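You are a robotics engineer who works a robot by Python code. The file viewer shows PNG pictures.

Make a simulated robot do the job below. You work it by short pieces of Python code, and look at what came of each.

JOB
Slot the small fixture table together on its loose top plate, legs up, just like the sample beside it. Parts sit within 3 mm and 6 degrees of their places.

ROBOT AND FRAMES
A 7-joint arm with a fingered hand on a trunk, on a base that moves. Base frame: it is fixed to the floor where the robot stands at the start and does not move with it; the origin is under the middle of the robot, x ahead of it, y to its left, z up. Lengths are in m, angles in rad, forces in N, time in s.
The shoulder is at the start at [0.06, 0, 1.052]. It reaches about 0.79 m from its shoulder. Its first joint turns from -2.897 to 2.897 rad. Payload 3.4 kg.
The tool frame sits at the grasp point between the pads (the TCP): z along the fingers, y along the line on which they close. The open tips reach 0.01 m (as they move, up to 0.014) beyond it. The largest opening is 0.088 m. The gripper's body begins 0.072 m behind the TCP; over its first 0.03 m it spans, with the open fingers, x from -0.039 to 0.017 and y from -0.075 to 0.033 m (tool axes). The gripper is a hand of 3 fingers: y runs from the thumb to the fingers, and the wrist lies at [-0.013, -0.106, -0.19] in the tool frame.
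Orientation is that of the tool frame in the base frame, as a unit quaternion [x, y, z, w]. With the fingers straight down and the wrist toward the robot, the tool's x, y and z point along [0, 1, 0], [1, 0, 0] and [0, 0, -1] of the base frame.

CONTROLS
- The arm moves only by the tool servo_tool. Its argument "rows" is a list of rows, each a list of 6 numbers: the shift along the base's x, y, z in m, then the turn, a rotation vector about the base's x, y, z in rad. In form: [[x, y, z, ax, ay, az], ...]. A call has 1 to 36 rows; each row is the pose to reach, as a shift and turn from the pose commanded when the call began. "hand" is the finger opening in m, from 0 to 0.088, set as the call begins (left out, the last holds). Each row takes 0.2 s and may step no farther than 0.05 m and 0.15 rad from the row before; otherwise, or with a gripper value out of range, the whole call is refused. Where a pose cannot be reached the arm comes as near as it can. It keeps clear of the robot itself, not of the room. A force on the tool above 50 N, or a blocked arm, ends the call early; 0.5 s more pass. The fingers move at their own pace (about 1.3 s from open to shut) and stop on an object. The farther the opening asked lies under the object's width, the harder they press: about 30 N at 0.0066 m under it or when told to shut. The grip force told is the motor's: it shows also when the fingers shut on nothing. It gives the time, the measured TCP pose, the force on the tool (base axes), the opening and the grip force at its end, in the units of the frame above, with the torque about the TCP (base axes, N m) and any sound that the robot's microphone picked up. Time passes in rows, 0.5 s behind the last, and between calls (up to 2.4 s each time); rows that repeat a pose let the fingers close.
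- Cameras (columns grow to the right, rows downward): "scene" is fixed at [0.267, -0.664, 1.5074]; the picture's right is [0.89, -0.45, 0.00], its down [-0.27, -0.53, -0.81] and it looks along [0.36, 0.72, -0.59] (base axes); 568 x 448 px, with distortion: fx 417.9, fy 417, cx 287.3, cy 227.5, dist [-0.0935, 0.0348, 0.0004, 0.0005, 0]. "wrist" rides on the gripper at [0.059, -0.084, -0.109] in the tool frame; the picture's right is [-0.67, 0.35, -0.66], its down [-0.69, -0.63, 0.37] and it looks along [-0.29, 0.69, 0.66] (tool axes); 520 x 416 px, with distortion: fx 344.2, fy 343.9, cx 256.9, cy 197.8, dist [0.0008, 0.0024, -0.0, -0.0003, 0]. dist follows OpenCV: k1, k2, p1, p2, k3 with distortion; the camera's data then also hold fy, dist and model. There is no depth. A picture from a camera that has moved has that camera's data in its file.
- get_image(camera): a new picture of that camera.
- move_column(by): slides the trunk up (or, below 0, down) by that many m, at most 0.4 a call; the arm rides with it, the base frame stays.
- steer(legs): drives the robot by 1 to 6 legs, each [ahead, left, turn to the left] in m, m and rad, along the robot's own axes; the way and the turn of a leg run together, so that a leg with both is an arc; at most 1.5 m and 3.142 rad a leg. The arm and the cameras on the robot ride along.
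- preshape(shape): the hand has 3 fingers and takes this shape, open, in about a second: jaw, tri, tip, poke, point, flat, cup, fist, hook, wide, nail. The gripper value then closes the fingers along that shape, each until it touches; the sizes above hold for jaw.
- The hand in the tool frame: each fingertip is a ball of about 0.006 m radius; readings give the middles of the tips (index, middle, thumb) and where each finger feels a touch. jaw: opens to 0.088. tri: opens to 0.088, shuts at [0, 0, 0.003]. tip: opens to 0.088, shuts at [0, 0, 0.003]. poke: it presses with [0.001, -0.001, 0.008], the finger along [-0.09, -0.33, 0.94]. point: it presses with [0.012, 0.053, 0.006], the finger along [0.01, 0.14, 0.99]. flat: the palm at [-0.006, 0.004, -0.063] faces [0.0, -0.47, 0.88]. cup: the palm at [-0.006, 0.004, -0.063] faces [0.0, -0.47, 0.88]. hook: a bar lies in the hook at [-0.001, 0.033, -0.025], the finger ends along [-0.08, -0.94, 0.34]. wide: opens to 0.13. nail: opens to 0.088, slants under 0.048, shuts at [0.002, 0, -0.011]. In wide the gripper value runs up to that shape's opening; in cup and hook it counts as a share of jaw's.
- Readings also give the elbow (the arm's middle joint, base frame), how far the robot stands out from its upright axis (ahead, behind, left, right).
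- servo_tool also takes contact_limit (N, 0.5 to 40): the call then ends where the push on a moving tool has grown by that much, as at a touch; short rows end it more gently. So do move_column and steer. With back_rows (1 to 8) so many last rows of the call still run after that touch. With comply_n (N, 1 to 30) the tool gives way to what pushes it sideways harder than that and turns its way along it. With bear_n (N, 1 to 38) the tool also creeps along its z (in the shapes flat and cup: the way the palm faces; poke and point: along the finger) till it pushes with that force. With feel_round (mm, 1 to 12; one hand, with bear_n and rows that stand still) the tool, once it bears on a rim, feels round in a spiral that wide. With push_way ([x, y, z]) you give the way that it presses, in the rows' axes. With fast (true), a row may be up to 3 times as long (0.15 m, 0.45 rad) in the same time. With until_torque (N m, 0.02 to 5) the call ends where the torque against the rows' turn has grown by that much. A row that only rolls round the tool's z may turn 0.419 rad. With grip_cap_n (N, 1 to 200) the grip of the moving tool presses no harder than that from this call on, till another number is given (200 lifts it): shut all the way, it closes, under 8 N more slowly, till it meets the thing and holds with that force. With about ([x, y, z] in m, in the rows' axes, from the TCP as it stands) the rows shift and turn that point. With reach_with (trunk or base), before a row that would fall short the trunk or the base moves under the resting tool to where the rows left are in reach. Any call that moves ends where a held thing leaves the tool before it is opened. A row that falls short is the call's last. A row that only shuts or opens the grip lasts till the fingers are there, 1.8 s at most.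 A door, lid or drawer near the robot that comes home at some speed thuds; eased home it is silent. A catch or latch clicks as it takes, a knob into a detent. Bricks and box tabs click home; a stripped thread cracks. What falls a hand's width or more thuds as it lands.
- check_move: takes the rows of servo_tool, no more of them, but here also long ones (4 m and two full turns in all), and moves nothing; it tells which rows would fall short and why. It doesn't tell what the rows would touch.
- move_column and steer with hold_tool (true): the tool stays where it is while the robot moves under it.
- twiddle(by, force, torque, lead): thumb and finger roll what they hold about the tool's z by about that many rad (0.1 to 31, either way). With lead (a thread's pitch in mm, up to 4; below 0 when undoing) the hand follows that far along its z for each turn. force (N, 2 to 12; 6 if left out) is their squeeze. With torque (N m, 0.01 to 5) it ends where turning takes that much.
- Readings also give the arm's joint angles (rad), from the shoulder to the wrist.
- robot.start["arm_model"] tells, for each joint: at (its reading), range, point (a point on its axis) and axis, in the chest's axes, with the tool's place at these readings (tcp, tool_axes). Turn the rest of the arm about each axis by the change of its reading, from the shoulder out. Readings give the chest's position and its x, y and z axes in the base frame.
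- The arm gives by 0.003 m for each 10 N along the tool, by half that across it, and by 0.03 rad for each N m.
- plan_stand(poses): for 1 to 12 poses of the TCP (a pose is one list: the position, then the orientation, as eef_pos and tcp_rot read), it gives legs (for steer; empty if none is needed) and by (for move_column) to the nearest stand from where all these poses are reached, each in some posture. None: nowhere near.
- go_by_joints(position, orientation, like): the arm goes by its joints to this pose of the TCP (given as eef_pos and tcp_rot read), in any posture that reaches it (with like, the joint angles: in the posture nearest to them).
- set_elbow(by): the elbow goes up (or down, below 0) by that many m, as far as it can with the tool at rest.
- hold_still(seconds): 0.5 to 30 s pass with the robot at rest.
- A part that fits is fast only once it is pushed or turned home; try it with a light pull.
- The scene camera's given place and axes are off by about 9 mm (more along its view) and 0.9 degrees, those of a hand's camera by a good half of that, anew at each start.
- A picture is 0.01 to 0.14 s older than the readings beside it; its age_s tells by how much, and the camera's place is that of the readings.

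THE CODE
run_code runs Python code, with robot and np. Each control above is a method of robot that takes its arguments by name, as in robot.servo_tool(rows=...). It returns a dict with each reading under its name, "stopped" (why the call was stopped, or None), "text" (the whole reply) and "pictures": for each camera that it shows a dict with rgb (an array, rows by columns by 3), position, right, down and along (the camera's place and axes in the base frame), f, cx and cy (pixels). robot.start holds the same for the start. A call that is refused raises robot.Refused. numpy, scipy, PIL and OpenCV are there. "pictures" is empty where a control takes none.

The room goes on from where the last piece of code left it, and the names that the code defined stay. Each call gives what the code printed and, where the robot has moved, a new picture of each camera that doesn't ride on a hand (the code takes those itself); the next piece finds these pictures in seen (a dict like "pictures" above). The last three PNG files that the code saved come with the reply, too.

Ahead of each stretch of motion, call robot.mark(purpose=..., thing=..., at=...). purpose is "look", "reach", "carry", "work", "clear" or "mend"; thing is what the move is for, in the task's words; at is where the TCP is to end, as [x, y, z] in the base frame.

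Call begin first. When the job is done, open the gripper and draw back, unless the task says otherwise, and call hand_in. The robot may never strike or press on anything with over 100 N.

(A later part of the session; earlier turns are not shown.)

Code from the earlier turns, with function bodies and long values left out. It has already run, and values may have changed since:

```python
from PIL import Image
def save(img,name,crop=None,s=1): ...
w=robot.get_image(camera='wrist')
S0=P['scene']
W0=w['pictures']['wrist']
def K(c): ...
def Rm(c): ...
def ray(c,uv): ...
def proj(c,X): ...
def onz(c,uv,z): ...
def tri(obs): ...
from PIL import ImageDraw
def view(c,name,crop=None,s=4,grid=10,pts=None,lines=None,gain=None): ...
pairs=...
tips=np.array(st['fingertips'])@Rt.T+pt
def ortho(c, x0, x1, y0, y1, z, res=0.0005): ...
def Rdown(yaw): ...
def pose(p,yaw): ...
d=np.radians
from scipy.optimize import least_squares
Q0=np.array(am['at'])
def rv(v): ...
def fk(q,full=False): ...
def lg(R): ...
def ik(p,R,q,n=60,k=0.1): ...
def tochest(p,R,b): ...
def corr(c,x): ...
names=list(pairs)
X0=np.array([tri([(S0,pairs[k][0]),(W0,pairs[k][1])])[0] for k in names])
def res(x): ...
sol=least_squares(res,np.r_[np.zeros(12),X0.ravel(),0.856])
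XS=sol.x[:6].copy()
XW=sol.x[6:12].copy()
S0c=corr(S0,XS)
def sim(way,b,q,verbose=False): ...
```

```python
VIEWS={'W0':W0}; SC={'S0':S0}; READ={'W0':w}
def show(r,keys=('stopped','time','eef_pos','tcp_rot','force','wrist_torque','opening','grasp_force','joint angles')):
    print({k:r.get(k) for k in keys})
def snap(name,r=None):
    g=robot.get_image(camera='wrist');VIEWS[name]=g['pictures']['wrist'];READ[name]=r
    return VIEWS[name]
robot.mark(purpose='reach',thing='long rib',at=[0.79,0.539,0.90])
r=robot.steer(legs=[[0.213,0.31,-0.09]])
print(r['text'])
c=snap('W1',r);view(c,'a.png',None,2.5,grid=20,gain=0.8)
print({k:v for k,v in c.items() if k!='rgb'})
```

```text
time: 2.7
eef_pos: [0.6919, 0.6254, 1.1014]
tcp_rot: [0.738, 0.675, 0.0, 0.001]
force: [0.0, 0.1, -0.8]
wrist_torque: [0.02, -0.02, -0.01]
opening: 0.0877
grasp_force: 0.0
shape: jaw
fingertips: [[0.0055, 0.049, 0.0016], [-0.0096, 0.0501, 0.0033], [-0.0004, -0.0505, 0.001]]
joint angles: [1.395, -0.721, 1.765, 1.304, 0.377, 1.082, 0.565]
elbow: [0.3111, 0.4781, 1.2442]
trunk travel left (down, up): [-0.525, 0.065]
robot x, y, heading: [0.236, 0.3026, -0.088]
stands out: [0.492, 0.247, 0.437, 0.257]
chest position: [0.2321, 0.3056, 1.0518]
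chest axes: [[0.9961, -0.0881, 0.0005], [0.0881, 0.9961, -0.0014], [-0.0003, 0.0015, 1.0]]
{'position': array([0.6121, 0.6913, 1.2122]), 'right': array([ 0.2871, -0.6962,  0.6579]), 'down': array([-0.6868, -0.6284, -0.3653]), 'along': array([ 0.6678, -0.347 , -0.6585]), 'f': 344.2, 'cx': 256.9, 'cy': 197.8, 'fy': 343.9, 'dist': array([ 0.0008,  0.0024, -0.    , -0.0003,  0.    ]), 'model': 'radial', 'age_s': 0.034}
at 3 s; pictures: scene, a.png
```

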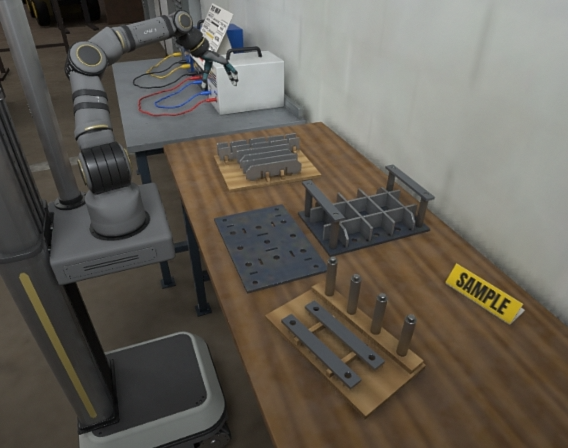

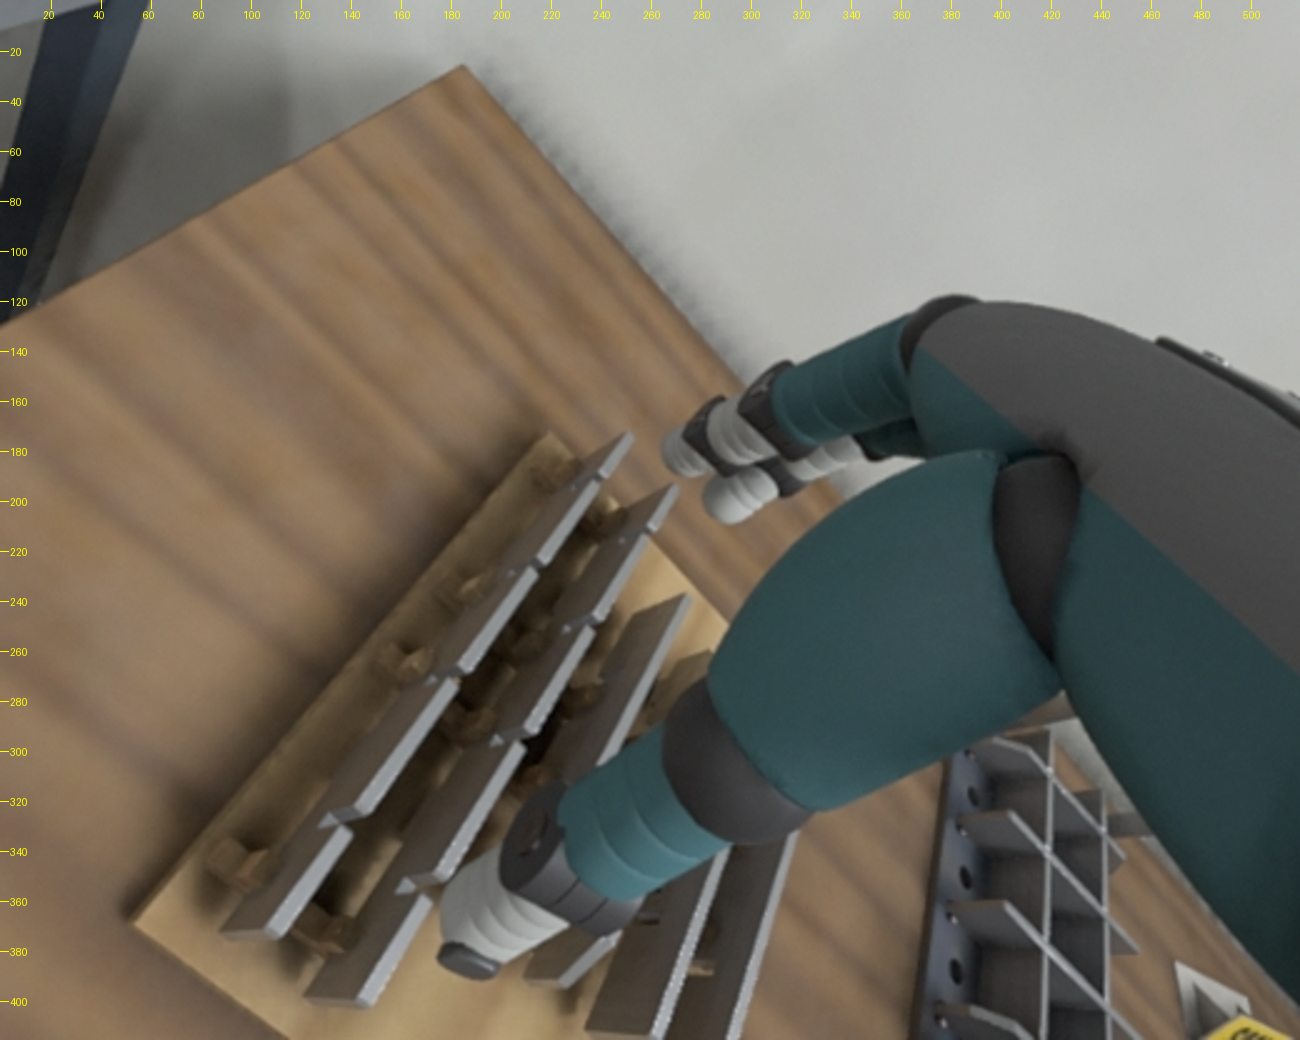

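```python
SC['S1']=seen['scene']
B=(0.2321,0.3056,-0.088,1.052)
tgt=[0.795,0.577,1.02]
pc,Rc=tochest(tgt,Rdown(d(82)),B)
q,e,m=ik(pc,Rc,[-0.3,0.8,0.3,1.2,0.3,1.3,-1.5]);print(np.round(q,2),e,m)
qa=np.array(r['joint angles'])
for t in np.linspace(0,1,7):
    p,R,ps,ax=fk(qa*(1-t)+q*t,True);print(np.round(rv([0,0,B[2]])@p+[B[0],B[1],B[3]],3),np.round(rv([0,0,B[2]])@ps[3]+[B[0],B[1],B[3]],3))
robot.mark(purpose='reach',thing='long rib',at=[0.795,0.577,0.90])
ps_=pose(tgt,d(82))
r=robot.go_by_joints(position=ps_[:3],orientation=ps_[3:],like=list(map(float,q)))
print(r['text'])
c=snap('W2',r);view(c,'a.png',None,2.5,grid=20,gain=0.8)
```

```text
[-0.31  0.85  0.25  0.81  0.4   1.19 -1.17] 3.047588744697592e-16 0.7780330928669213
[0.691 0.624 1.103] [0.31  0.478 1.244]
[0.65  0.625 1.25 ] [0.283 0.417 1.287]
[0.644 0.576 1.336] [0.293 0.351 1.31 ]
[0.683 0.524 1.346] [0.338 0.301 1.311]
[0.745 0.506 1.283] [0.401 0.284 1.291]
[0.791 0.53  1.165] [0.462 0.304 1.252]
[0.795 0.577 1.02 ] [0.503 0.354 1.199]
time: 6.8
eef_pos: [0.7942, 0.5767, 1.0203]
tcp_rot: [0.069, 0.998, 0.001, -0.001]
force: [-0.5, -0.4, -0.2]
wrist_torque: [-0.02, -0.01, 0.02]
opening: 0.0877
grasp_force: 0.1
shape: jaw
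fingertips: [[0.0055, 0.049, 0.0016], [-0.0096, 0.0501, 0.0033], [-0.0004, -0.0505, 0.001]]
joint angles: [-0.288, 0.855, 0.291, 0.803, 0.367, 1.199, -1.154]
elbow: [0.5026, 0.353, 1.1966]
trunk travel left (down, up): [-0.525, 0.065]
robot x, y, heading: [0.2359, 0.3025, -0.087]
stands out: [0.592, 0.247, 0.385, 0.257]
chest position: [0.2329, 0.3065, 1.0503]
chest axes: [[0.9961, -0.088, 0.0], [0.088, 0.9961, -0.0009], [0.0001, 0.0009, 1.0]]
at 7 s; pictures: scene, a.png
```

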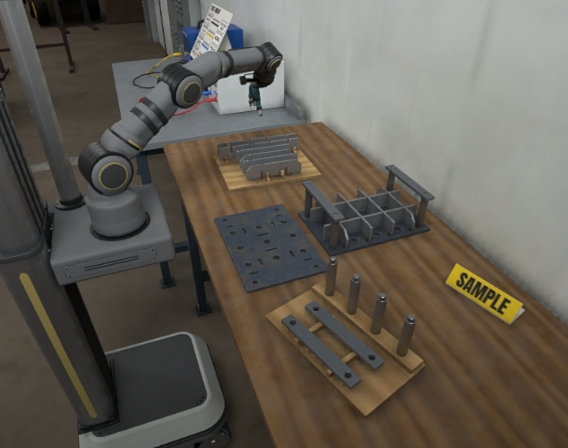

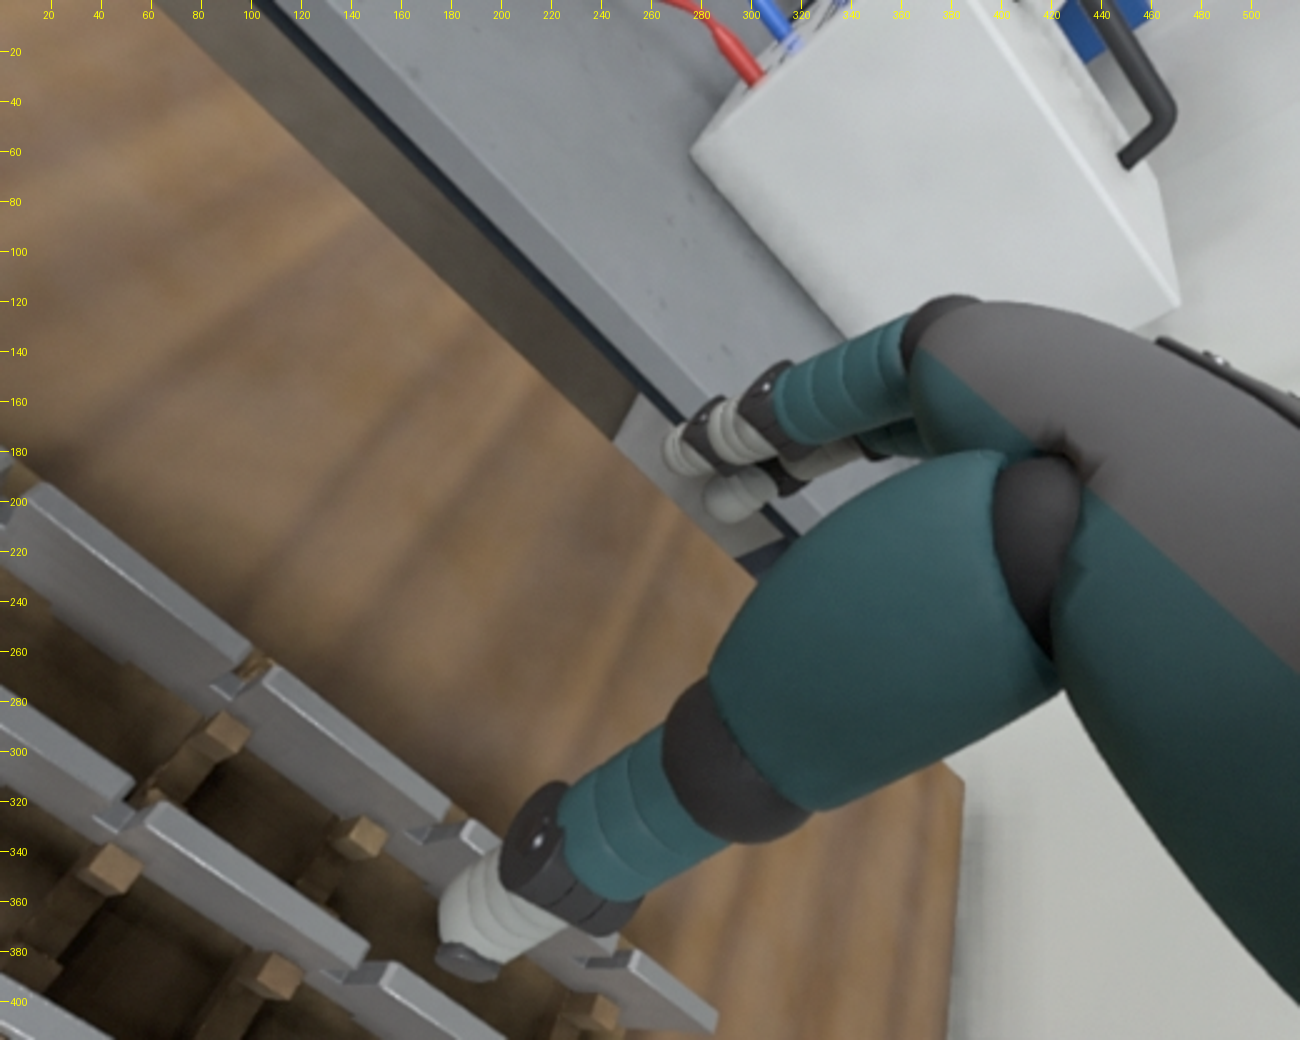

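```python
SC['S2']=seen['scene']
view(VIEWS['W2'],'a.png',(0,170,160,416),6,gain=0.8)
view(VIEWS['W2'],'b.png',(130,290,300,416),7,gain=0.8)
view(VIEWS['W1'],'c.png',(40,160,310,416),5,gain=0.8)
```

```text
at 7 s; pictures: a.png, b.png, c.png
```

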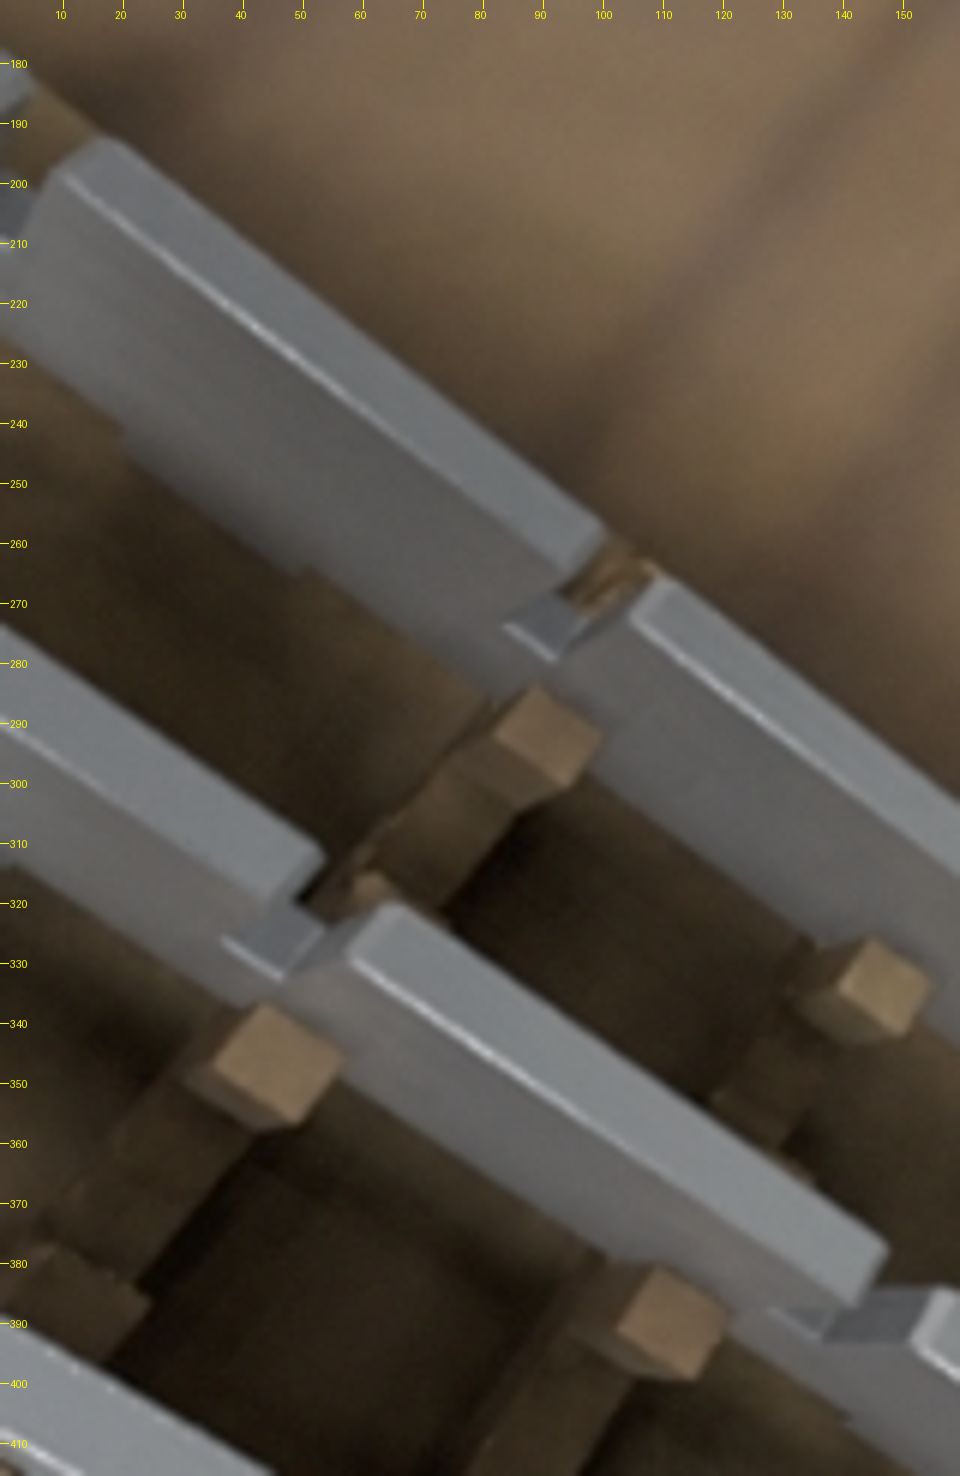

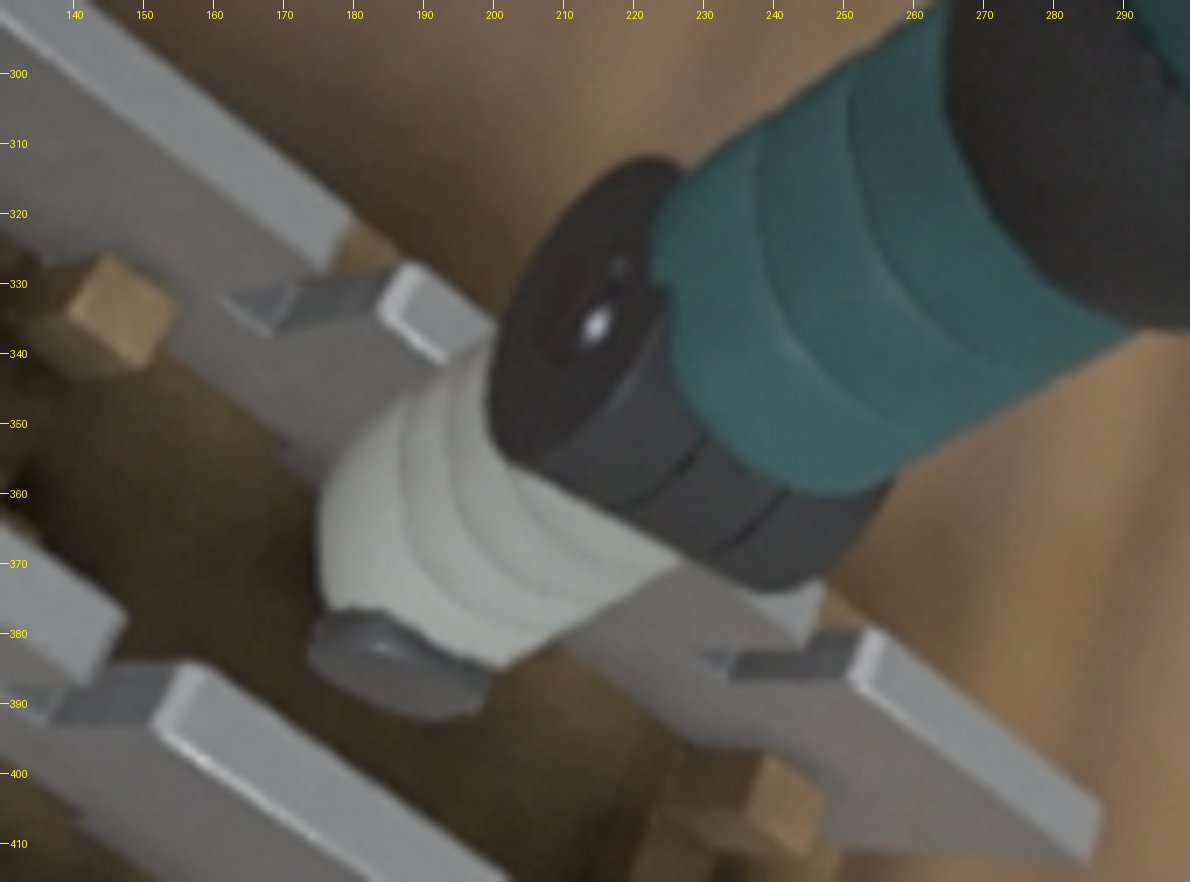

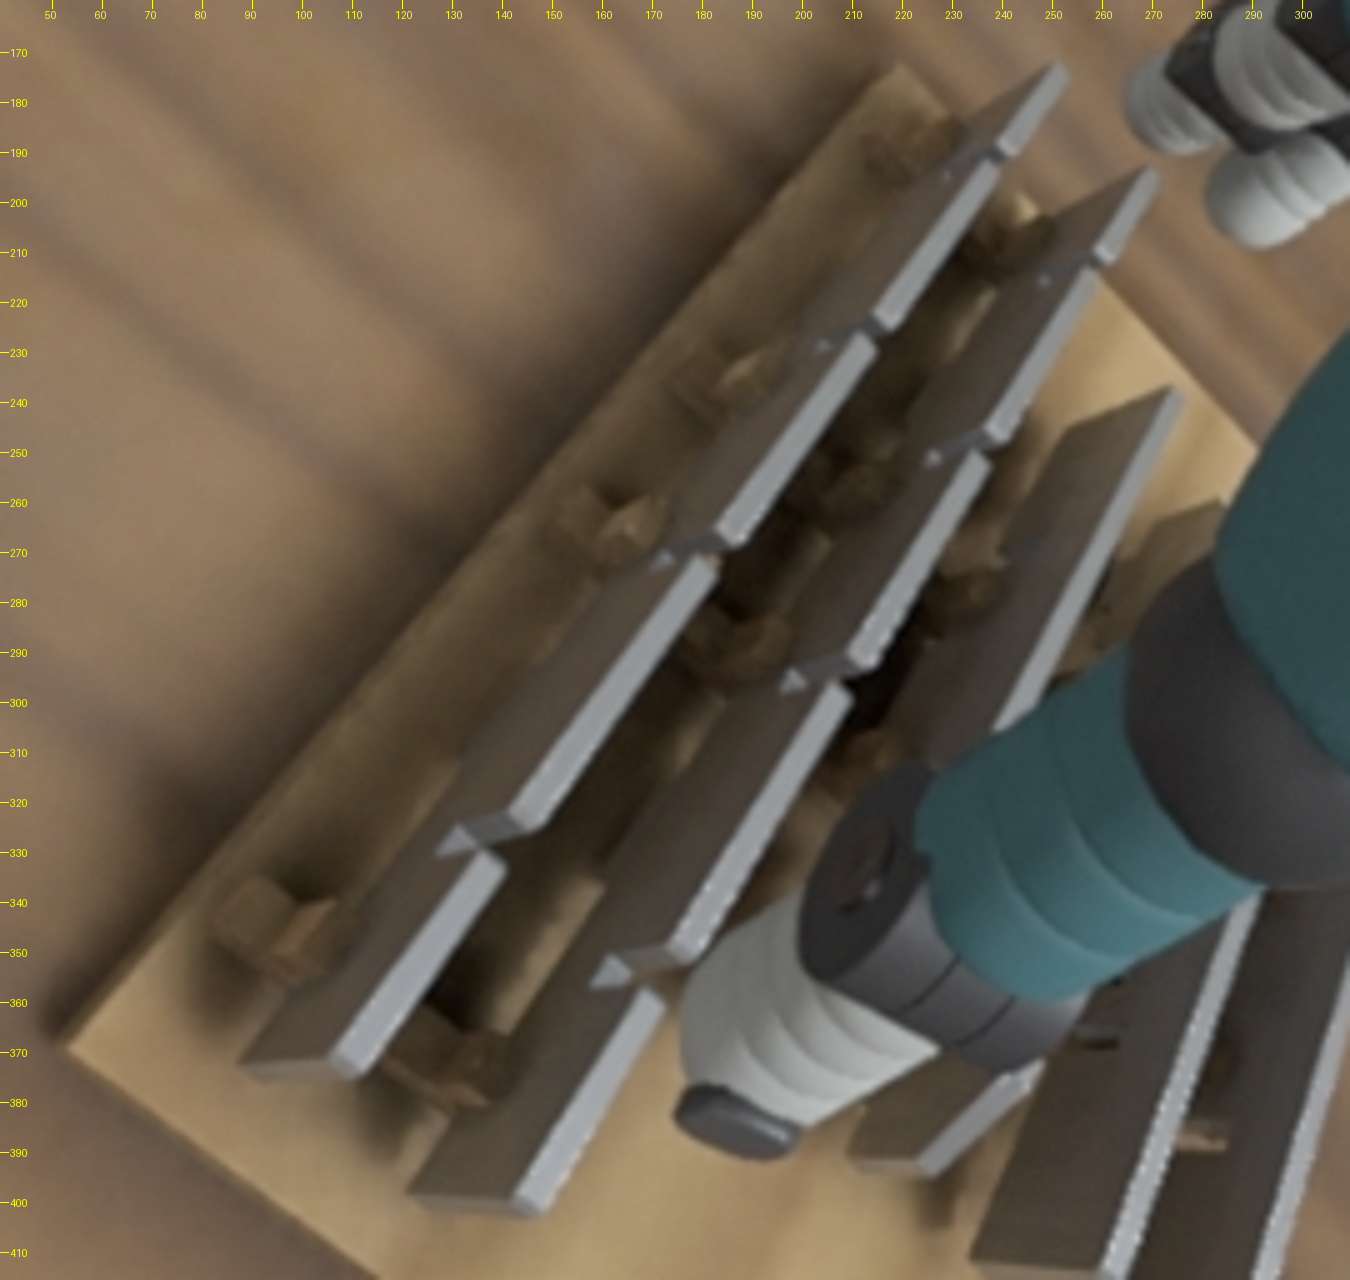

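```python
W1=VIEWS['W1'];W2=VIEWS['W2']
# rough triangulation of rib corners
cw=lambda c:corr(c,XW)
for k,obs in {'L2 far end':[(cw(W1),(252,172.5)),(cw(W2),(286,409))],
 'L2 s2-':[(cw(W1),(181,272.5)),(cw(W2),(97.2,261.5))],
 'L2 s2+':[(cw(W1),(184.5,267.5)),(cw(W2),(107,268.5))],
 'L2 s3-':[(cw(W1),(213,228)),(cw(W2),(178,324.2))],
 'L2 s3+':[(cw(W1),(215.5,224.5)),(cw(W2),(185.7,330.5))],
 'L2 s1+':[(cw(W1),(143,325)),(cw(W2),(12.5,195))],
 'L1 s2-':[(cw(W1),(207.7,297)),(cw(W2),(49.5,316.5)),(cw(W0),(154,12.8))],
 'L1 s2+':[(cw(W1),(211.5,292.5)),(cw(W2),(61,324)),(cw(W0),(157,11.8))],
 'L1 s3-':[(cw(W1),(235.5,251)),(cw(W2),(145,382.5))],
 'L1 near end':[(cw(W1),(145.5,401.5)),(cw(W0),(91.5,25.5))],
 'L1 near bot':[(cw(W1),(124,400)),(cw(W0),(80,52))],
 'L2 near bot':[(cw(W1),(90,374)),(cw(W0),(56,24))],
 'r4 far':[(cw(W1),(275,237.5)),(cw(W0),(222,22.5))],
 'rack FL':[(cw(W1),(53,369)),(cw(W0),(29,13))],
 }.items():
    X,rr=tri(obs);print(k,np.round(X,4),rr)
```

```text
L2 far end [0.9315 0.5585 0.9203] [array([-0.3,  0.4]), array([0.9, 0.1])]
L2 s2- [0.7594 0.5816 0.9206] [array([ 0. , -0.2]), array([-0.4, -0. ])]
L2 s2+ [0.7661 0.5808 0.9205] [array([ 0.1, -0.5]), array([-0.9, -0. ])]
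L2 s3- [0.8231 0.5728 0.9211] [array([ 0.1, -0.1]), array([-0.3, -0. ])]
L2 s3+ [0.8298 0.5718 0.9205] [array([ 0.2, -0.5]), array([-0.8, -0. ])]
L2 s1+ [0.7021 0.5898 0.9194] [array([ 0.1, -1.1]), array([-1.9, -0.2])]
L1 s2- [0.7555 0.5438 0.9172] [array([-0.7,  0.2]), array([-1.9,  3.7]), array([-0.5, -1.4])]
L1 s2+ [0.7618 0.5428 0.9178] [array([-1.1, -0.3]), array([-3.1,  3.4]), array([-0. , -1.2])]
L1 s3- [0.8184 0.536  0.9205] [array([ 0.1, -0.2]), array([-0.4,  0. ])]
L1 near end [0.6544 0.5567 0.9171] [array([-0.6,  0.2]), array([0.4, 0. ])]
L1 near bot [0.6548 0.5559 0.8735] [array([-0.1,  0.1]), array([0.1, 0. ])]
L2 near bot [0.6604 0.5938 0.8727] [array([-0.1,  0.1]), array([0.1, 0. ])]
r4 far [0.8766 0.4878 0.9151] [array([-0.3,  0.1]), array([ 0.2, -0.1])]
rack FL [0.6532 0.62   0.862 ] [array([-0.3,  0.1]), array([0.2, 0. ])]
at 7 s; pictures: none, as the robot has not moved
```

```python
src=r'''
import numpy as np, cv2
from scipy.ndimage import map_coordinates, gaussian_filter
from scipy.optimize import least_squares
from matplotlib.path import Path as _P
'''
try:
    exec(src);print('mpl ok')
except Exception as e: print(e)
from scipy.ndimage import map_coordinates, gaussian_filter
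def inpoly(poly,p):
    x,y=p[:,0],p[:,1];ins=np.zeros(len(p),bool)
    for i in range(len(poly)):
        (x1,y1),(x2,y2)=poly[i-1],poly[i]
        if y1==y2: continue
        ins^=((y1>y)!=(y2>y))&(x<(x2-x1)*(y-y1)/(y2-y1)+x1)
    return ins
def fproj(c,X):
    Y=(X-c['position'])@np.array([c['right'],c['down'],c['along']]).T
    z=np.maximum(Y[:,2],1e-3);x=Y[:,0]/z;y=Y[:,1]/z;k1,k2,p1,p2,k3=c['dist'];r2=np.minimum(x*x+y*y,2.0);f=1+k1*r2+k2*r2*r2
    return np.c_[c['f']*(x*f+2*p1*x*y+p2*(r2+2*x*x))+c['cx'],c['fy']*(y*f+p1*(r2+2*y*y)+2*p2*x*y)+c['cy']]
G={} # all parameters
SIG={} # prior (mean, sigma)
def par(k,v,s): G[k]=float(v);SIG[k]=(float(v),float(s))
for k,v,s in [('t',0.006,0.0005),('H',0.045,0.003),('LL',0.274,0.005),('p',0.0645,0.002),('sw',0.007,0.001),('sd',0.023,0.003),('tp',0.0645,0.003),('tw',0.02,0.003),('th',0.005,0.001),
  ('LC',0.177,0.005),('q',0.040,0.003),('cu',0.016,0.004),('cw',0.016,0.004),('otp',0.068,0.003),('otw',0.018,0.003),('itw',0.03,0.003),
  ('PA',0.30,0.006),('PB',0.20,0.005),('PT',0.006,0.001),('ha',0.13,0.004),('hb',0.075,0.004),('hr',0.006,0.001),('ba',0.066,0.003),('bb',0.068,0.003),('br',0.008,0.001),
  ('sl',0.021,0.003),('osl',0.019,0.003),('isl',0.031,0.003),('pw',0.007,0.001),
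  ('BL',0.2,0.005),('BW',0.03,0.003),('BT',0.006,0.001),('bhr',0.006,0.001),('lr',0.010,0.001),('lh',0.09,0.006),('sr',0.0055,0.001),('sh',0.006,0.002)]: par(k,v,s)
def outline(kind,g):
    # (u,w), w=0 at the bottom edge (plate level), tabs below
    H=g['H'];s=g['sw']/2
    if kind=='long':
        L=g['LL']/2;P_=[(-L,0)]
        for c in(-g['tp'],g['tp']):P_+=[(c-g['tw']/2,0),(c-g['tw']/2,-g['th']),(c+g['tw']/2,-g['th']),(c+g['tw']/2,0)]
        P_+=[(L,0),(L,H)]
        for c in np.array([1.5,.5,-.5,-1.5])*g['p']:P_+=[(c+s,H),(c+s,H-g['sd']),(c-s,H-g['sd']),(c-s,H)]
        P_+=[(-L,H)]
    else:
        L=g['LC']/2
        tab=lambda c,w_:[(c-w_/2,0),(c-w_/2,-g['th']),(c+w_/2,-g['th']),(c+w_/2,0)]
        sl=lambda c:[(c-s,0),(c-s,g['sd']),(c+s,g['sd']),(c+s,0)]
        if kind=='outer':
            P_=[(-L,0)]+tab(-g['otp'],g['otw'])+sl(-g['q'])+sl(g['q'])+tab(g['otp'],g['otw'])+[(L,0),(L,H-g['cw']),(L-g['cu'],H),(-L+g['cu'],H),(-L,H-g['cw'])]
        else:
            P_=[(-L,0)]+sl(-g['q'])+tab(0,g['itw'])+sl(g['q'])+[(L,0),(L,H),(-L,H)]
    return np.array(P_)
def segs_local(kind,g):
    # returns A,B (n,3), and tag per segment
    A=[];Bq=[];tag=[]
    if kind in('long','outer','inner'):
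        O=outline(kind,g);t=g['t']/2;N=np.roll(O,-1,0);n=len(O)
        f=lambda O,v:np.c_[O[:,0],np.full(n,v),O[:,1]]
        return np.r_[f(O,-t),f(O,t),f(O,-t)],np.r_[f(N,-t),f(N,t),f(O,t)]
    def rect(cx,cy,a,b,z=0):
        c=[(cx-a/2,cy-b/2,z),(cx+a/2,cy-b/2,z),(cx+a/2,cy+b/2,z),(cx-a/2,cy+b/2,z)]
        for i in range(4):A.append(c[i]);Bq.append(c[(i+1)%4])
    def circ(cx,cy,r_,z=0,n=16):
        th=np.arange(n+1)*2*np.pi/n;r_=r_/np.cos(np.pi/n)
        c=np.c_[cx+r_*np.cos(th),cy+r_*np.sin(th),np.full(n+1,z)];A.extend(c[:-1]);Bq.extend(c[1:])
    if kind=='plate':  # x: short side, y: long side, z=0 top
        rect(0,0,g['PB'],g['PA'])
        for i in(-1,1):
            for j in(-1,1):
                circ(i*g['hb'],j*g['ha'],g['hr']);rect(i*g['q'],j*g['tp'],g['pw'],g['sl']);rect(i*g['otp'],j*1.5*g['p'],g['osl'],g['pw'])
            rect(0,i*g['p']/2,g['isl'],g['pw'])
        for i in(-1,0,1):
            for j in(-1,0,1):circ(i*g['bb'],j*g['ba'],g['br'])
    if kind=='bar': # z=0 top
        rect(0,0,g['BL'],g['BW'])
        for i in(-1,1):circ(i*g['hb'],0,g['bhr'])
    return np.array(A,float),np.array(Bq,float)
OBJ={}
def addobj(n,kind,x,y,z,yaw,rx=0,ry=0,sp=0.01,sz=0.005,st_=0.003,st2=0.001,sy=0.05):
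    OBJ[n]=kind
    for k,v,s in zip(('x','y','z','yaw','rx','ry'),(x,y,z,yaw,rx,ry),(sp,sp,sz,sy,st_,st2)):par(n+'.'+k,v,s)
def opose(n,g):
    return rv([0,0,g[n+'.yaw']])@rv([g[n+'.rx'],g[n+'.ry'],0]),np.array([g[n+'.x'],g[n+'.y'],g[n+'.z']])
for i in range(6):
    par('S%d'%i,XS[i],1);SIG['S%d'%i]=(0,0.009 if i<3 else 0.006)
    par('W%d'%i,XW[i],1);SIG['W%d'%i]=(0,0.005 if i<3 else 0.003)
CAM={}
def addview(n,c,objs,mask=None,kind='W',sp=0.0003,sr=0.0006):
    c=dict(c);R=Rm(c);c['right'],c['down'],c['along']=R;c['position']=np.array(c['position'],float)
    CAM[n]=dict(c=c,objs=objs,mask=mask,kind=kind,img=gaussian_filter(c['rgb'].astype(float),(0.5,0.5,0)))
    if kind=='W':
        for i in range(6):par('v'+n+'.%d'%i,0,sr if i<3 else sp)
def cam(n,g=None):
    g=g or G;v=CAM[n];x=np.array([g[v['kind']+'%d'%i] for i in range(6)])
    if v['kind']=='W':x=x+np.array([g['v'+n+'.%d'%i] for i in range(6)])
    c=v['c'];R=np.array([c['right'],c['down'],c['along']]);o=dict(c);o['right'],o['down'],o['along']=rv(x[:3])@R;o['position']=c['position']+R.T@x[3:];return o
def occluded(X,o,names,g):
    occ=np.zeros(len(X),bool)
    D=o-X;D/=np.linalg.norm(D,axis=1,keepdims=True);Xs=X+D*0.0007
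    for n in names:
        kind=OBJ[n];R,t=opose(n,g);a=(Xs-t)@R;dd=D@R
        if kind in('long','outer','inner'):
            O=outline(kind,g);h=g['t']/2-0.0001
            with np.errstate(all='ignore'):
                s1=(-h-a[:,1])/dd[:,1];s2=(h-a[:,1])/dd[:,1]
            lo=np.maximum(np.minimum(s1,s2),0);hi=np.maximum(s1,s2);ok=hi>lo
            for f in (0,0.02,0.1,0.25,0.5,0.75,0.9,1):
                s=lo+(hi-lo)*f;p=a+dd*s[:,None];occ|=ok&inpoly(O,p[:,[0,2]])
        elif kind=='plate':
            occ|=(a[:,2]<-0.0003)
        elif kind=='bar':
            with np.errstate(all='ignore'):
                for zz in(-0.0002,-g['BT']):
                    s=(zz-a[:,2])/dd[:,2];p=a+dd*s[:,None];occ|=(s>0)&(abs(p[:,0])<g['BL']/2)&(abs(p[:,1])<g['BW']/2)
        elif kind=='leg':
            s=-(a[:,:2]*dd[:,:2]).sum(1)/(dd[:,:2]**2).sum(1);p=a+dd*s[:,None]
            occ|=(s>0.003)&(np.linalg.norm(p[:,:2],axis=1)<g['lr']+0.0005)&(p[:,2]>0)&(p[:,2]<g['lh']+0.01)
    return occ
def segs(n,g,c=None):
    R,t=opose(n,g)
    if OBJ[n]=='leg': A,Bq=leg_segs(g,(c['position']-t)@R)
    else: A,Bq=segs_local(OBJ[n],g)
    return A@R.T+t,Bq@R.T+t
def samples(vn,on,g,step=3.0):
    v=CAM[vn];c=cam(vn,g);A,Bq=segs(on,g,c);a=fproj(c,A);b=fproj(c,Bq);L=np.linalg.norm(a-b,axis=1)
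    idx=[];fr=[]
    for i,l in enumerate(L):
        if l>3000:continue
        n=max(1,int(l/step));idx+=[i]*n;fr+=list((np.arange(n)+.5)/n)
    idx=np.array(idx,int);fr=np.array(fr)
    X=A[idx]+(Bq-A)[idx]*fr[:,None];uv=fproj(c,X);tn=fproj(c,X+(Bq-A)[idx]*0.01)-uv;tn/=np.linalg.norm(tn,axis=1,keepdims=True)+1e-12
    h,w_=v['img'].shape[:2]
    ok=(uv[:,0]>3)&(uv[:,0]<w_-4)&(uv[:,1]>3)&(uv[:,1]<h-4)&((X-c['position'])@c['along']>0.02)
    if v['mask'] is not None:
        for m in v['mask']: ok&=~inpoly(np.array(m,float),uv)
    ok&=~occluded(X,c['position'],[n for n in v['objs']+v.get('occ',[]) if not(n==on and OBJ[n] in('plate','bar','leg'))],g)
    return idx[ok],fr[ok],uv[ok],np.c_[-tn[ok,1],tn[ok,0]]
def measure(vn,on,g,rng=2.5,thr=4):
    idx,fr,uv,nr=samples(vn,on,g);img=CAM[vn]['img']
    if len(idx)==0:return None
    s=np.arange(-rng-0.75,rng+0.751,0.25);tn=np.c_[nr[:,1],-nr[:,0]]
    pr=0
    for o in(-0.7,0,0.7):
        p=uv[:,None]+nr[:,None]*s[None,:,None]+tn[:,None]*o
        pr=pr+np.stack([map_coordinates(img[...,k],[p[...,1],p[...,0]],order=1,mode='nearest') for k in range(3)],-1)/3
    gr=np.linalg.norm(pr[:,4:]-pr[:,:-4],axis=2)/np.sqrt(3);ss=s[2:-2]
    gr=gaussian_filter(gr,(0,1.0),mode='nearest')
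    lm=(gr[:,1:-1]>=gr[:,:-2])&(gr[:,1:-1]>=gr[:,2:])
    sc=np.where(lm,gr[:,1:-1]*np.exp(-0.5*(ss[1:-1]/(0.7*rng))**2),0);j=sc.argmax(1)+1;ii=np.arange(len(j))
    a,b,c_=gr[ii,j-1],gr[ii,j],gr[ii,j+1];off=ss[j]+0.25*0.5*(a-c_)/np.minimum(a-2*b+c_,-1e-6)
    ok=(sc.max(1)>0)&(b>thr)
    return idx[ok],fr[ok],(uv+nr*off[:,None])[ok],nr[ok],np.minimum(b[ok]/10,1.0)
EXTRA=[]
def fit(views,free,rngs=(3,2,1.5),objs=None,sig=0.6,verbose=True):
    free=list(free)
    for rng in rngs:
        M=[(vn,on,measure(vn,on,G,rng)) for vn in views for on in CAM[vn]['objs'] if objs is None or on in objs]
        M=[m for m in M if m[2] is not None and len(m[2][0])]
        def one(m,g,cs):
            vn,on,(idx,fr,uv,nr,wt)=m;A,Bq=segs(on,g,cs[vn]);X=A[idx]+(Bq-A)[idx]*fr[:,None]
            return ((fproj(cs[vn],X)-uv)*nr).sum(1)
        def dep(k,m):
            if k[0]=='v' and '.' in k:return k[1:].split('.')[0]==m[0]
            if '.' in k:return k.split('.')[0]==m[1]
            if k[0] in'SW' and k[1:].isdigit():return CAM[m[0]]['kind']==k[0]
            return True
        for it in range(4):
            cs={v:cam(v,G) for v in views};r0=[one(m,G,cs) for m in M];off=np.cumsum([0]+[len(x) for x in r0]);rr=np.concatenate(r0)
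            ex0=np.concatenate([np.atleast_1d(f(G)) for f in EXTRA]) if EXTRA else np.zeros(0)
            J=np.zeros((len(rr),len(free)));Je=np.zeros((len(ex0),len(free)))
            for j,k in enumerate(free):
                g=dict(G);g[k]+=1e-6
                cs2={v:cam(v,g) for v in views} if (k[0] in 'SWv' and k[-1].isdigit()) else cs
                for i,m in enumerate(M):
                    if dep(k,m):J[off[i]:off[i+1],j]=(one(m,g,cs2)-r0[i])/1e-6
                if EXTRA:Je[:,j]=(np.concatenate([np.atleast_1d(f(g)) for f in EXTRA])-ex0)/1e-6
            wt=np.concatenate([m[2][4] for m in M]);cc=max(0.5,rng/4)
            Wt=wt/(1+(rr/cc)**2)/sig**2/3
            pm=np.array([SIG[k][0]-G[k] for k in free]);ps=np.array([SIG[k][1] for k in free])
            Hh=J.T@(J*Wt[:,None])+np.diag(1/ps**2)+Je.T@Je;dx=np.linalg.solve(Hh,-J.T@(Wt*rr)+pm/ps**2-Je.T@ex0)
            for k,v in zip(free,dx):G[k]+=v
    sd=dict(zip(free,np.sqrt(np.diag(np.linalg.inv(Hh)))))
    if verbose:
        print(' '.join('%s/%s:%d,%.2f'%(m[0],m[1],len(x),np.median(abs(x))) for m,x in zip(M,r0)))
    return sd
def keys(n,which=('x','y','z','yaw','rx','ry')):return [n+'.'+k for k in which]
def vkeys(n):return ['v'+n+'.%d'%i for i in range(6)]
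SK=['S%d'%i for i in range(6)];WK=['W%d'%i for i in range(6)]
def pr(ks,sd=None):print(', '.join('%s=%.2f%s'%(k,G[k]*1000,('±%.2f'%(sd[k]*1000) if sd and k in sd else '')) for k in ks))
def overlay(vn,name,crop=None,s=4,gain=0.8,objs=None):
    v=CAM[vn];img=v['c']['rgb']
    pts=[samples(vn,on,G,step=1.5)[2] for on in (objs or v['objs'])];pts=np.concatenate(pts)
    if crop is None:
        lo=pts.min(0)-10;hi=pts.max(0)+10;crop=(lo[0],lo[1],hi[0],hi[1]);s=min(10,1200/max(hi-lo))
    view(img,name,crop,s,grid=20,gain=gain)
    I=Image.open(name);D=ImageDraw.Draw(I);x0=max(0,int(crop[0]));y0=max(0,int(crop[1]))
    for u,v_ in pts:
        x,y=(u-x0+.5)*s,(v_-y0+.5)*s;D.ellipse([x-.8,y-.8,x+.8,y+.8],fill=(255,40,40))
    I.save(name)
MOPEN=[[(170,388),(173,353),(196,334),(203,318),(218,308),(230,310),(260,287),(266,274),(280,268),(288,243),(314,214),(278,210),(261,182),(278,156),(310,140),(362,122),(380,113),(520,140),(520,405),(424,281),(330,328),(292,342),(260,361),(247,378),(227,375),(196,396)]]
ya=d(-7.7)
addobj('L2','long',0.7946,0.5768,0.874,ya,st_=0.03);addobj('L1','long',0.790,0.5395,0.874,ya,st_=0.03)
for i,(n,k) in enumerate([('C4','inner'),('C3','outer'),('C2','inner'),('C1','outer')]):
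    addobj(n,k,0.785-0.005*i,0.502-0.0375*i,0.874,ya,st_=0.03)
addobj('PL','plate',0.6185,0.103,0.857,d(-5.2),st_=0.0005,st2=0.0005)
RACK=['L2','L1','C4','C3','C2','C1']
addview('S0',S0,RACK+['PL'],[[(322,255),(342,255),(342,300),(322,300)]],'S')
addview('W0',W0,RACK+['PL'],MOPEN);addview('W1',W1,RACK,MOPEN);addview('W2',W2,RACK,MOPEN)
overlay('W0','a.png');overlay('W1','b.png');overlay('S0','c.png')
```

```text
No module named 'matplotlib'
at 7 s; pictures: a.png, b.png, c.png
```

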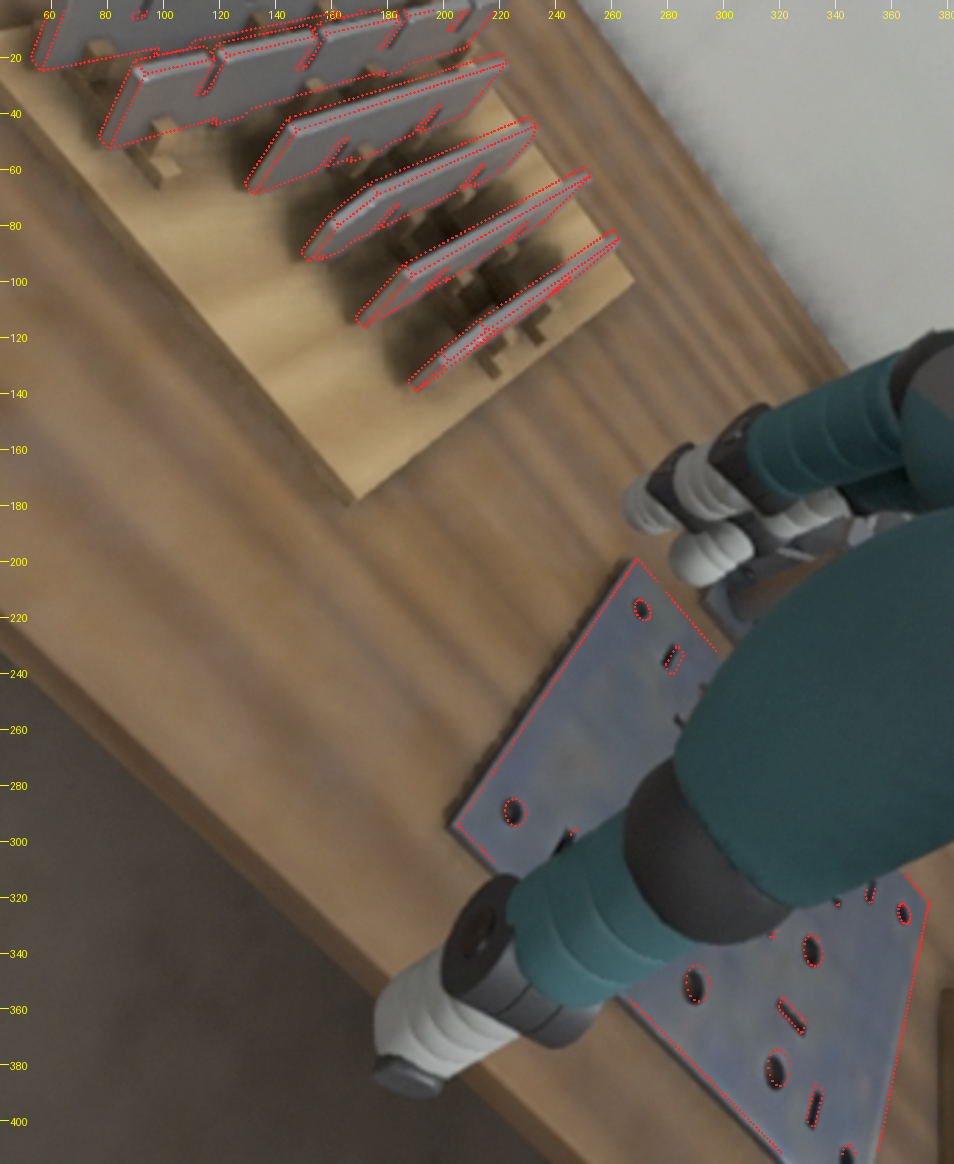

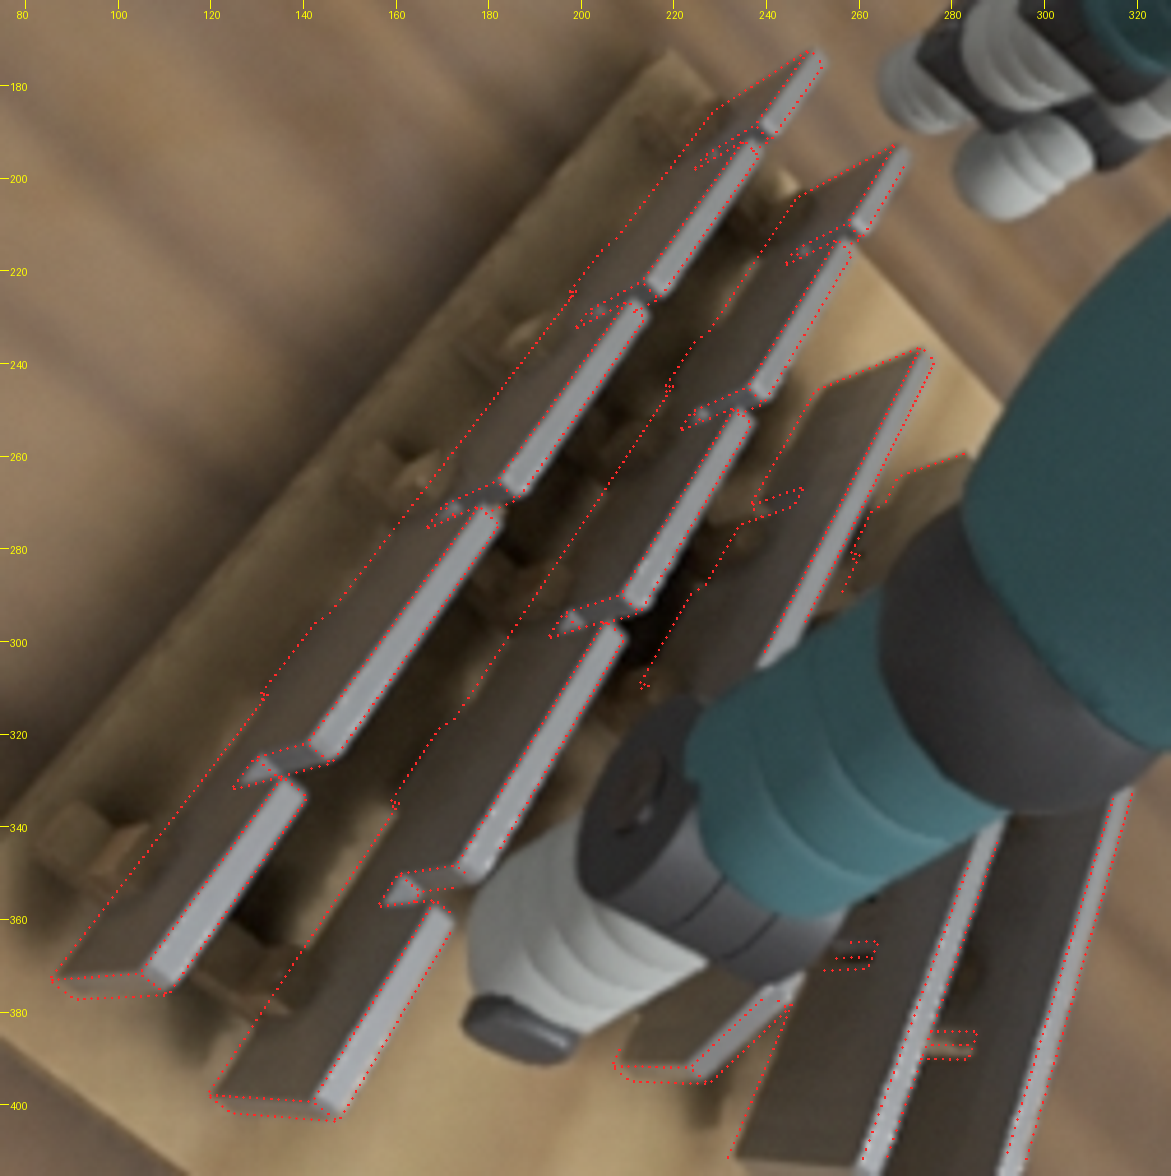

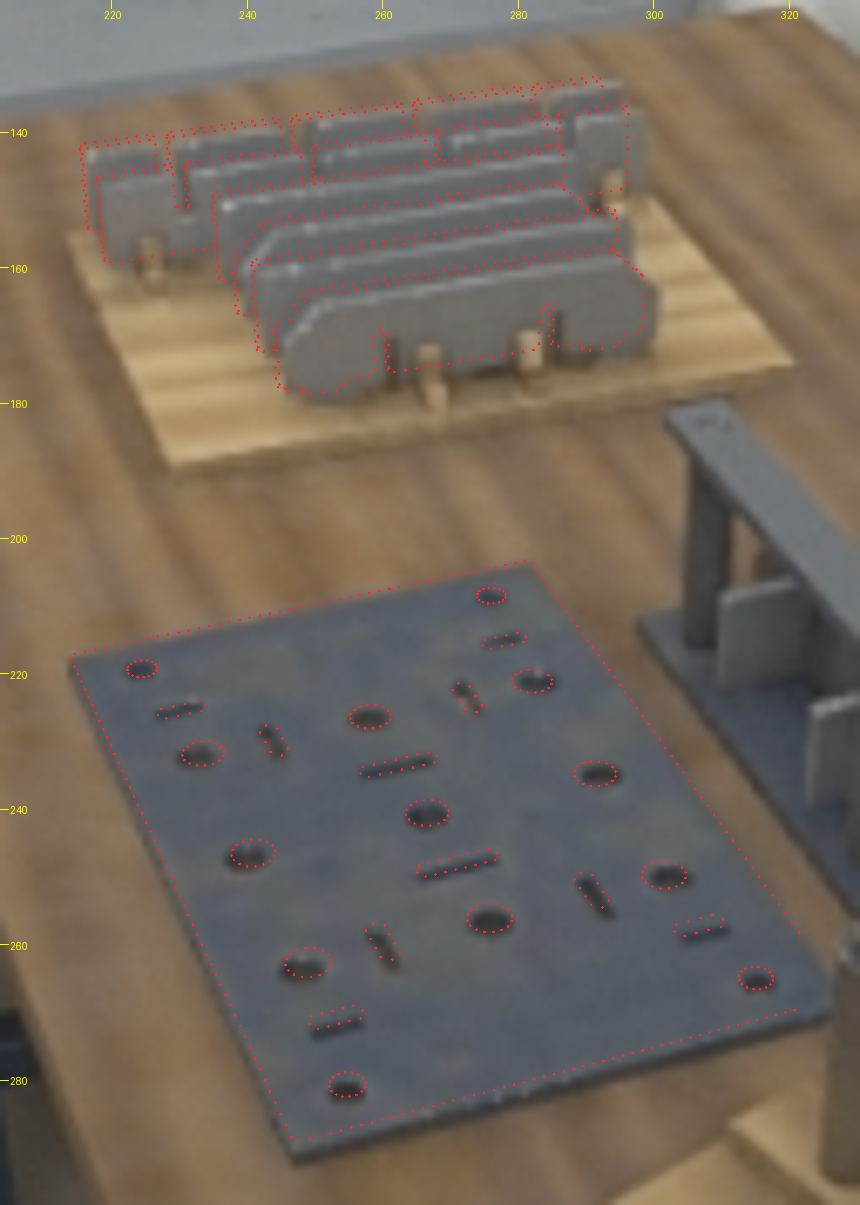

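```python
import time
SHAPE_R=['t','H','LL','p','sw','sd','tp','tw','th','LC','q','cu','cw','otp','otw','itw']
SHAPE_P=['PA','PB','ha','hb','hr','ba','bb','br','sl','osl','isl','pw']
for n in RACK[1:]:
    EXTRA.append(lambda g,n=n:(g[n+'.z']-g['L2.z'])/0.0001)
t0=time.time()
fr_=sum([keys(n) for n in RACK],[])+WK+vkeys('W0')+vkeys('W1')+vkeys('W2')+SHAPE_R
sd=fit(['W0','W1','W2'],fr_,rngs=(3,2,1.5),objs=RACK)
print(time.time()-t0)
pr(SHAPE_R,sd);pr(WK,sd)
for n in RACK:pr(keys(n),sd)
for n in('W0','W1','W2'):pr(vkeys(n))
overlay('W0','a.png',(40,0,280,150),5);overlay('W1','b.png');overlay('W2','c.png')
```

```text
W0/L2:49,0.27 W0/L1:158,0.19 W0/C4:103,0.14 W0/C3:100,0.13 W0/C2:98,0.16 W0/C1:95,0.32 W1/L2:233,0.13 W1/L1:252,0.14 W1/C4:83,0.11 W1/C3:37,0.15 W1/C2:57,0.16 W1/C1:63,0.13 W2/L2:314,0.15 W2/L1:231,0.11 W2/C4:14,0.07
3.849714517593384
t=6.18±0.05, H=42.72±0.28, LL=278.32±0.72, p=65.63±0.18, sw=6.82±0.17, sd=21.92±0.44, tp=65.22±1.07, tw=18.90±1.93, th=6.49±0.49, LC=178.76±0.90, q=39.97±0.69, cu=17.62±1.31, cw=18.01±0.92, otp=68.07±1.85, otw=17.84±2.60, itw=30.71±2.66
W0=6.74±1.52, W1=3.43±1.34, W2=0.82±1.38, W3=-1.03±1.21, W4=1.34±0.82, W5=-2.82±1.24
L2.x=795.06±0.43, L2.y=576.35±0.44, L2.z=873.69±1.70, L2.yaw=-139.26±1.76, L2.rx=1.39±2.97, L2.ry=-0.15±0.91
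L1.x=789.83±0.44, L1.y=538.76±0.46, L1.z=873.68±1.71, L1.yaw=-139.23±1.74, L1.rx=0.85±2.43, L1.ry=-0.22±0.91
C4.x=784.83±0.80, C4.y=501.21±0.54, C4.z=873.68±1.71, C4.yaw=-138.92±2.75, C4.rx=3.81±6.67, C4.ry=0.00±0.99
C3.x=779.45±0.72, C3.y=463.68±0.58, C3.z=873.68±1.71, C3.yaw=-139.37±2.92, C3.rx=4.59±8.36, C3.ry=-0.02±0.99
C2.x=774.28±0.89, C2.y=426.14±0.62, C2.z=873.68±1.70, C2.yaw=-139.78±3.14, C2.rx=6.65±7.54, C2.ry=-0.02±0.99
C1.x=768.61±1.01, C1.y=389.85±0.70, C1.z=873.68±1.70, C1.yaw=-133.80±3.94, C1.rx=33.72±10.67, C1.ry=-0.06±0.99
vW0.0=-0.08, vW0.1=-0.06, vW0.2=-0.07, vW0.3=0.04, vW0.4=-0.06, vW0.5=0.01
vW1.0=0.11, vW1.1=0.08, vW1.2=0.16, vW1.3=-0.02, vW1.4=0.03, vW1.5=-0.06
vW2.0=0.06, vW2.1=0.03, vW2.2=-0.07, vW2.3=-0.03, vW2.4=0.04, vW2.5=0.02
at 7 s; pictures: a.png, b.png, c.png
```

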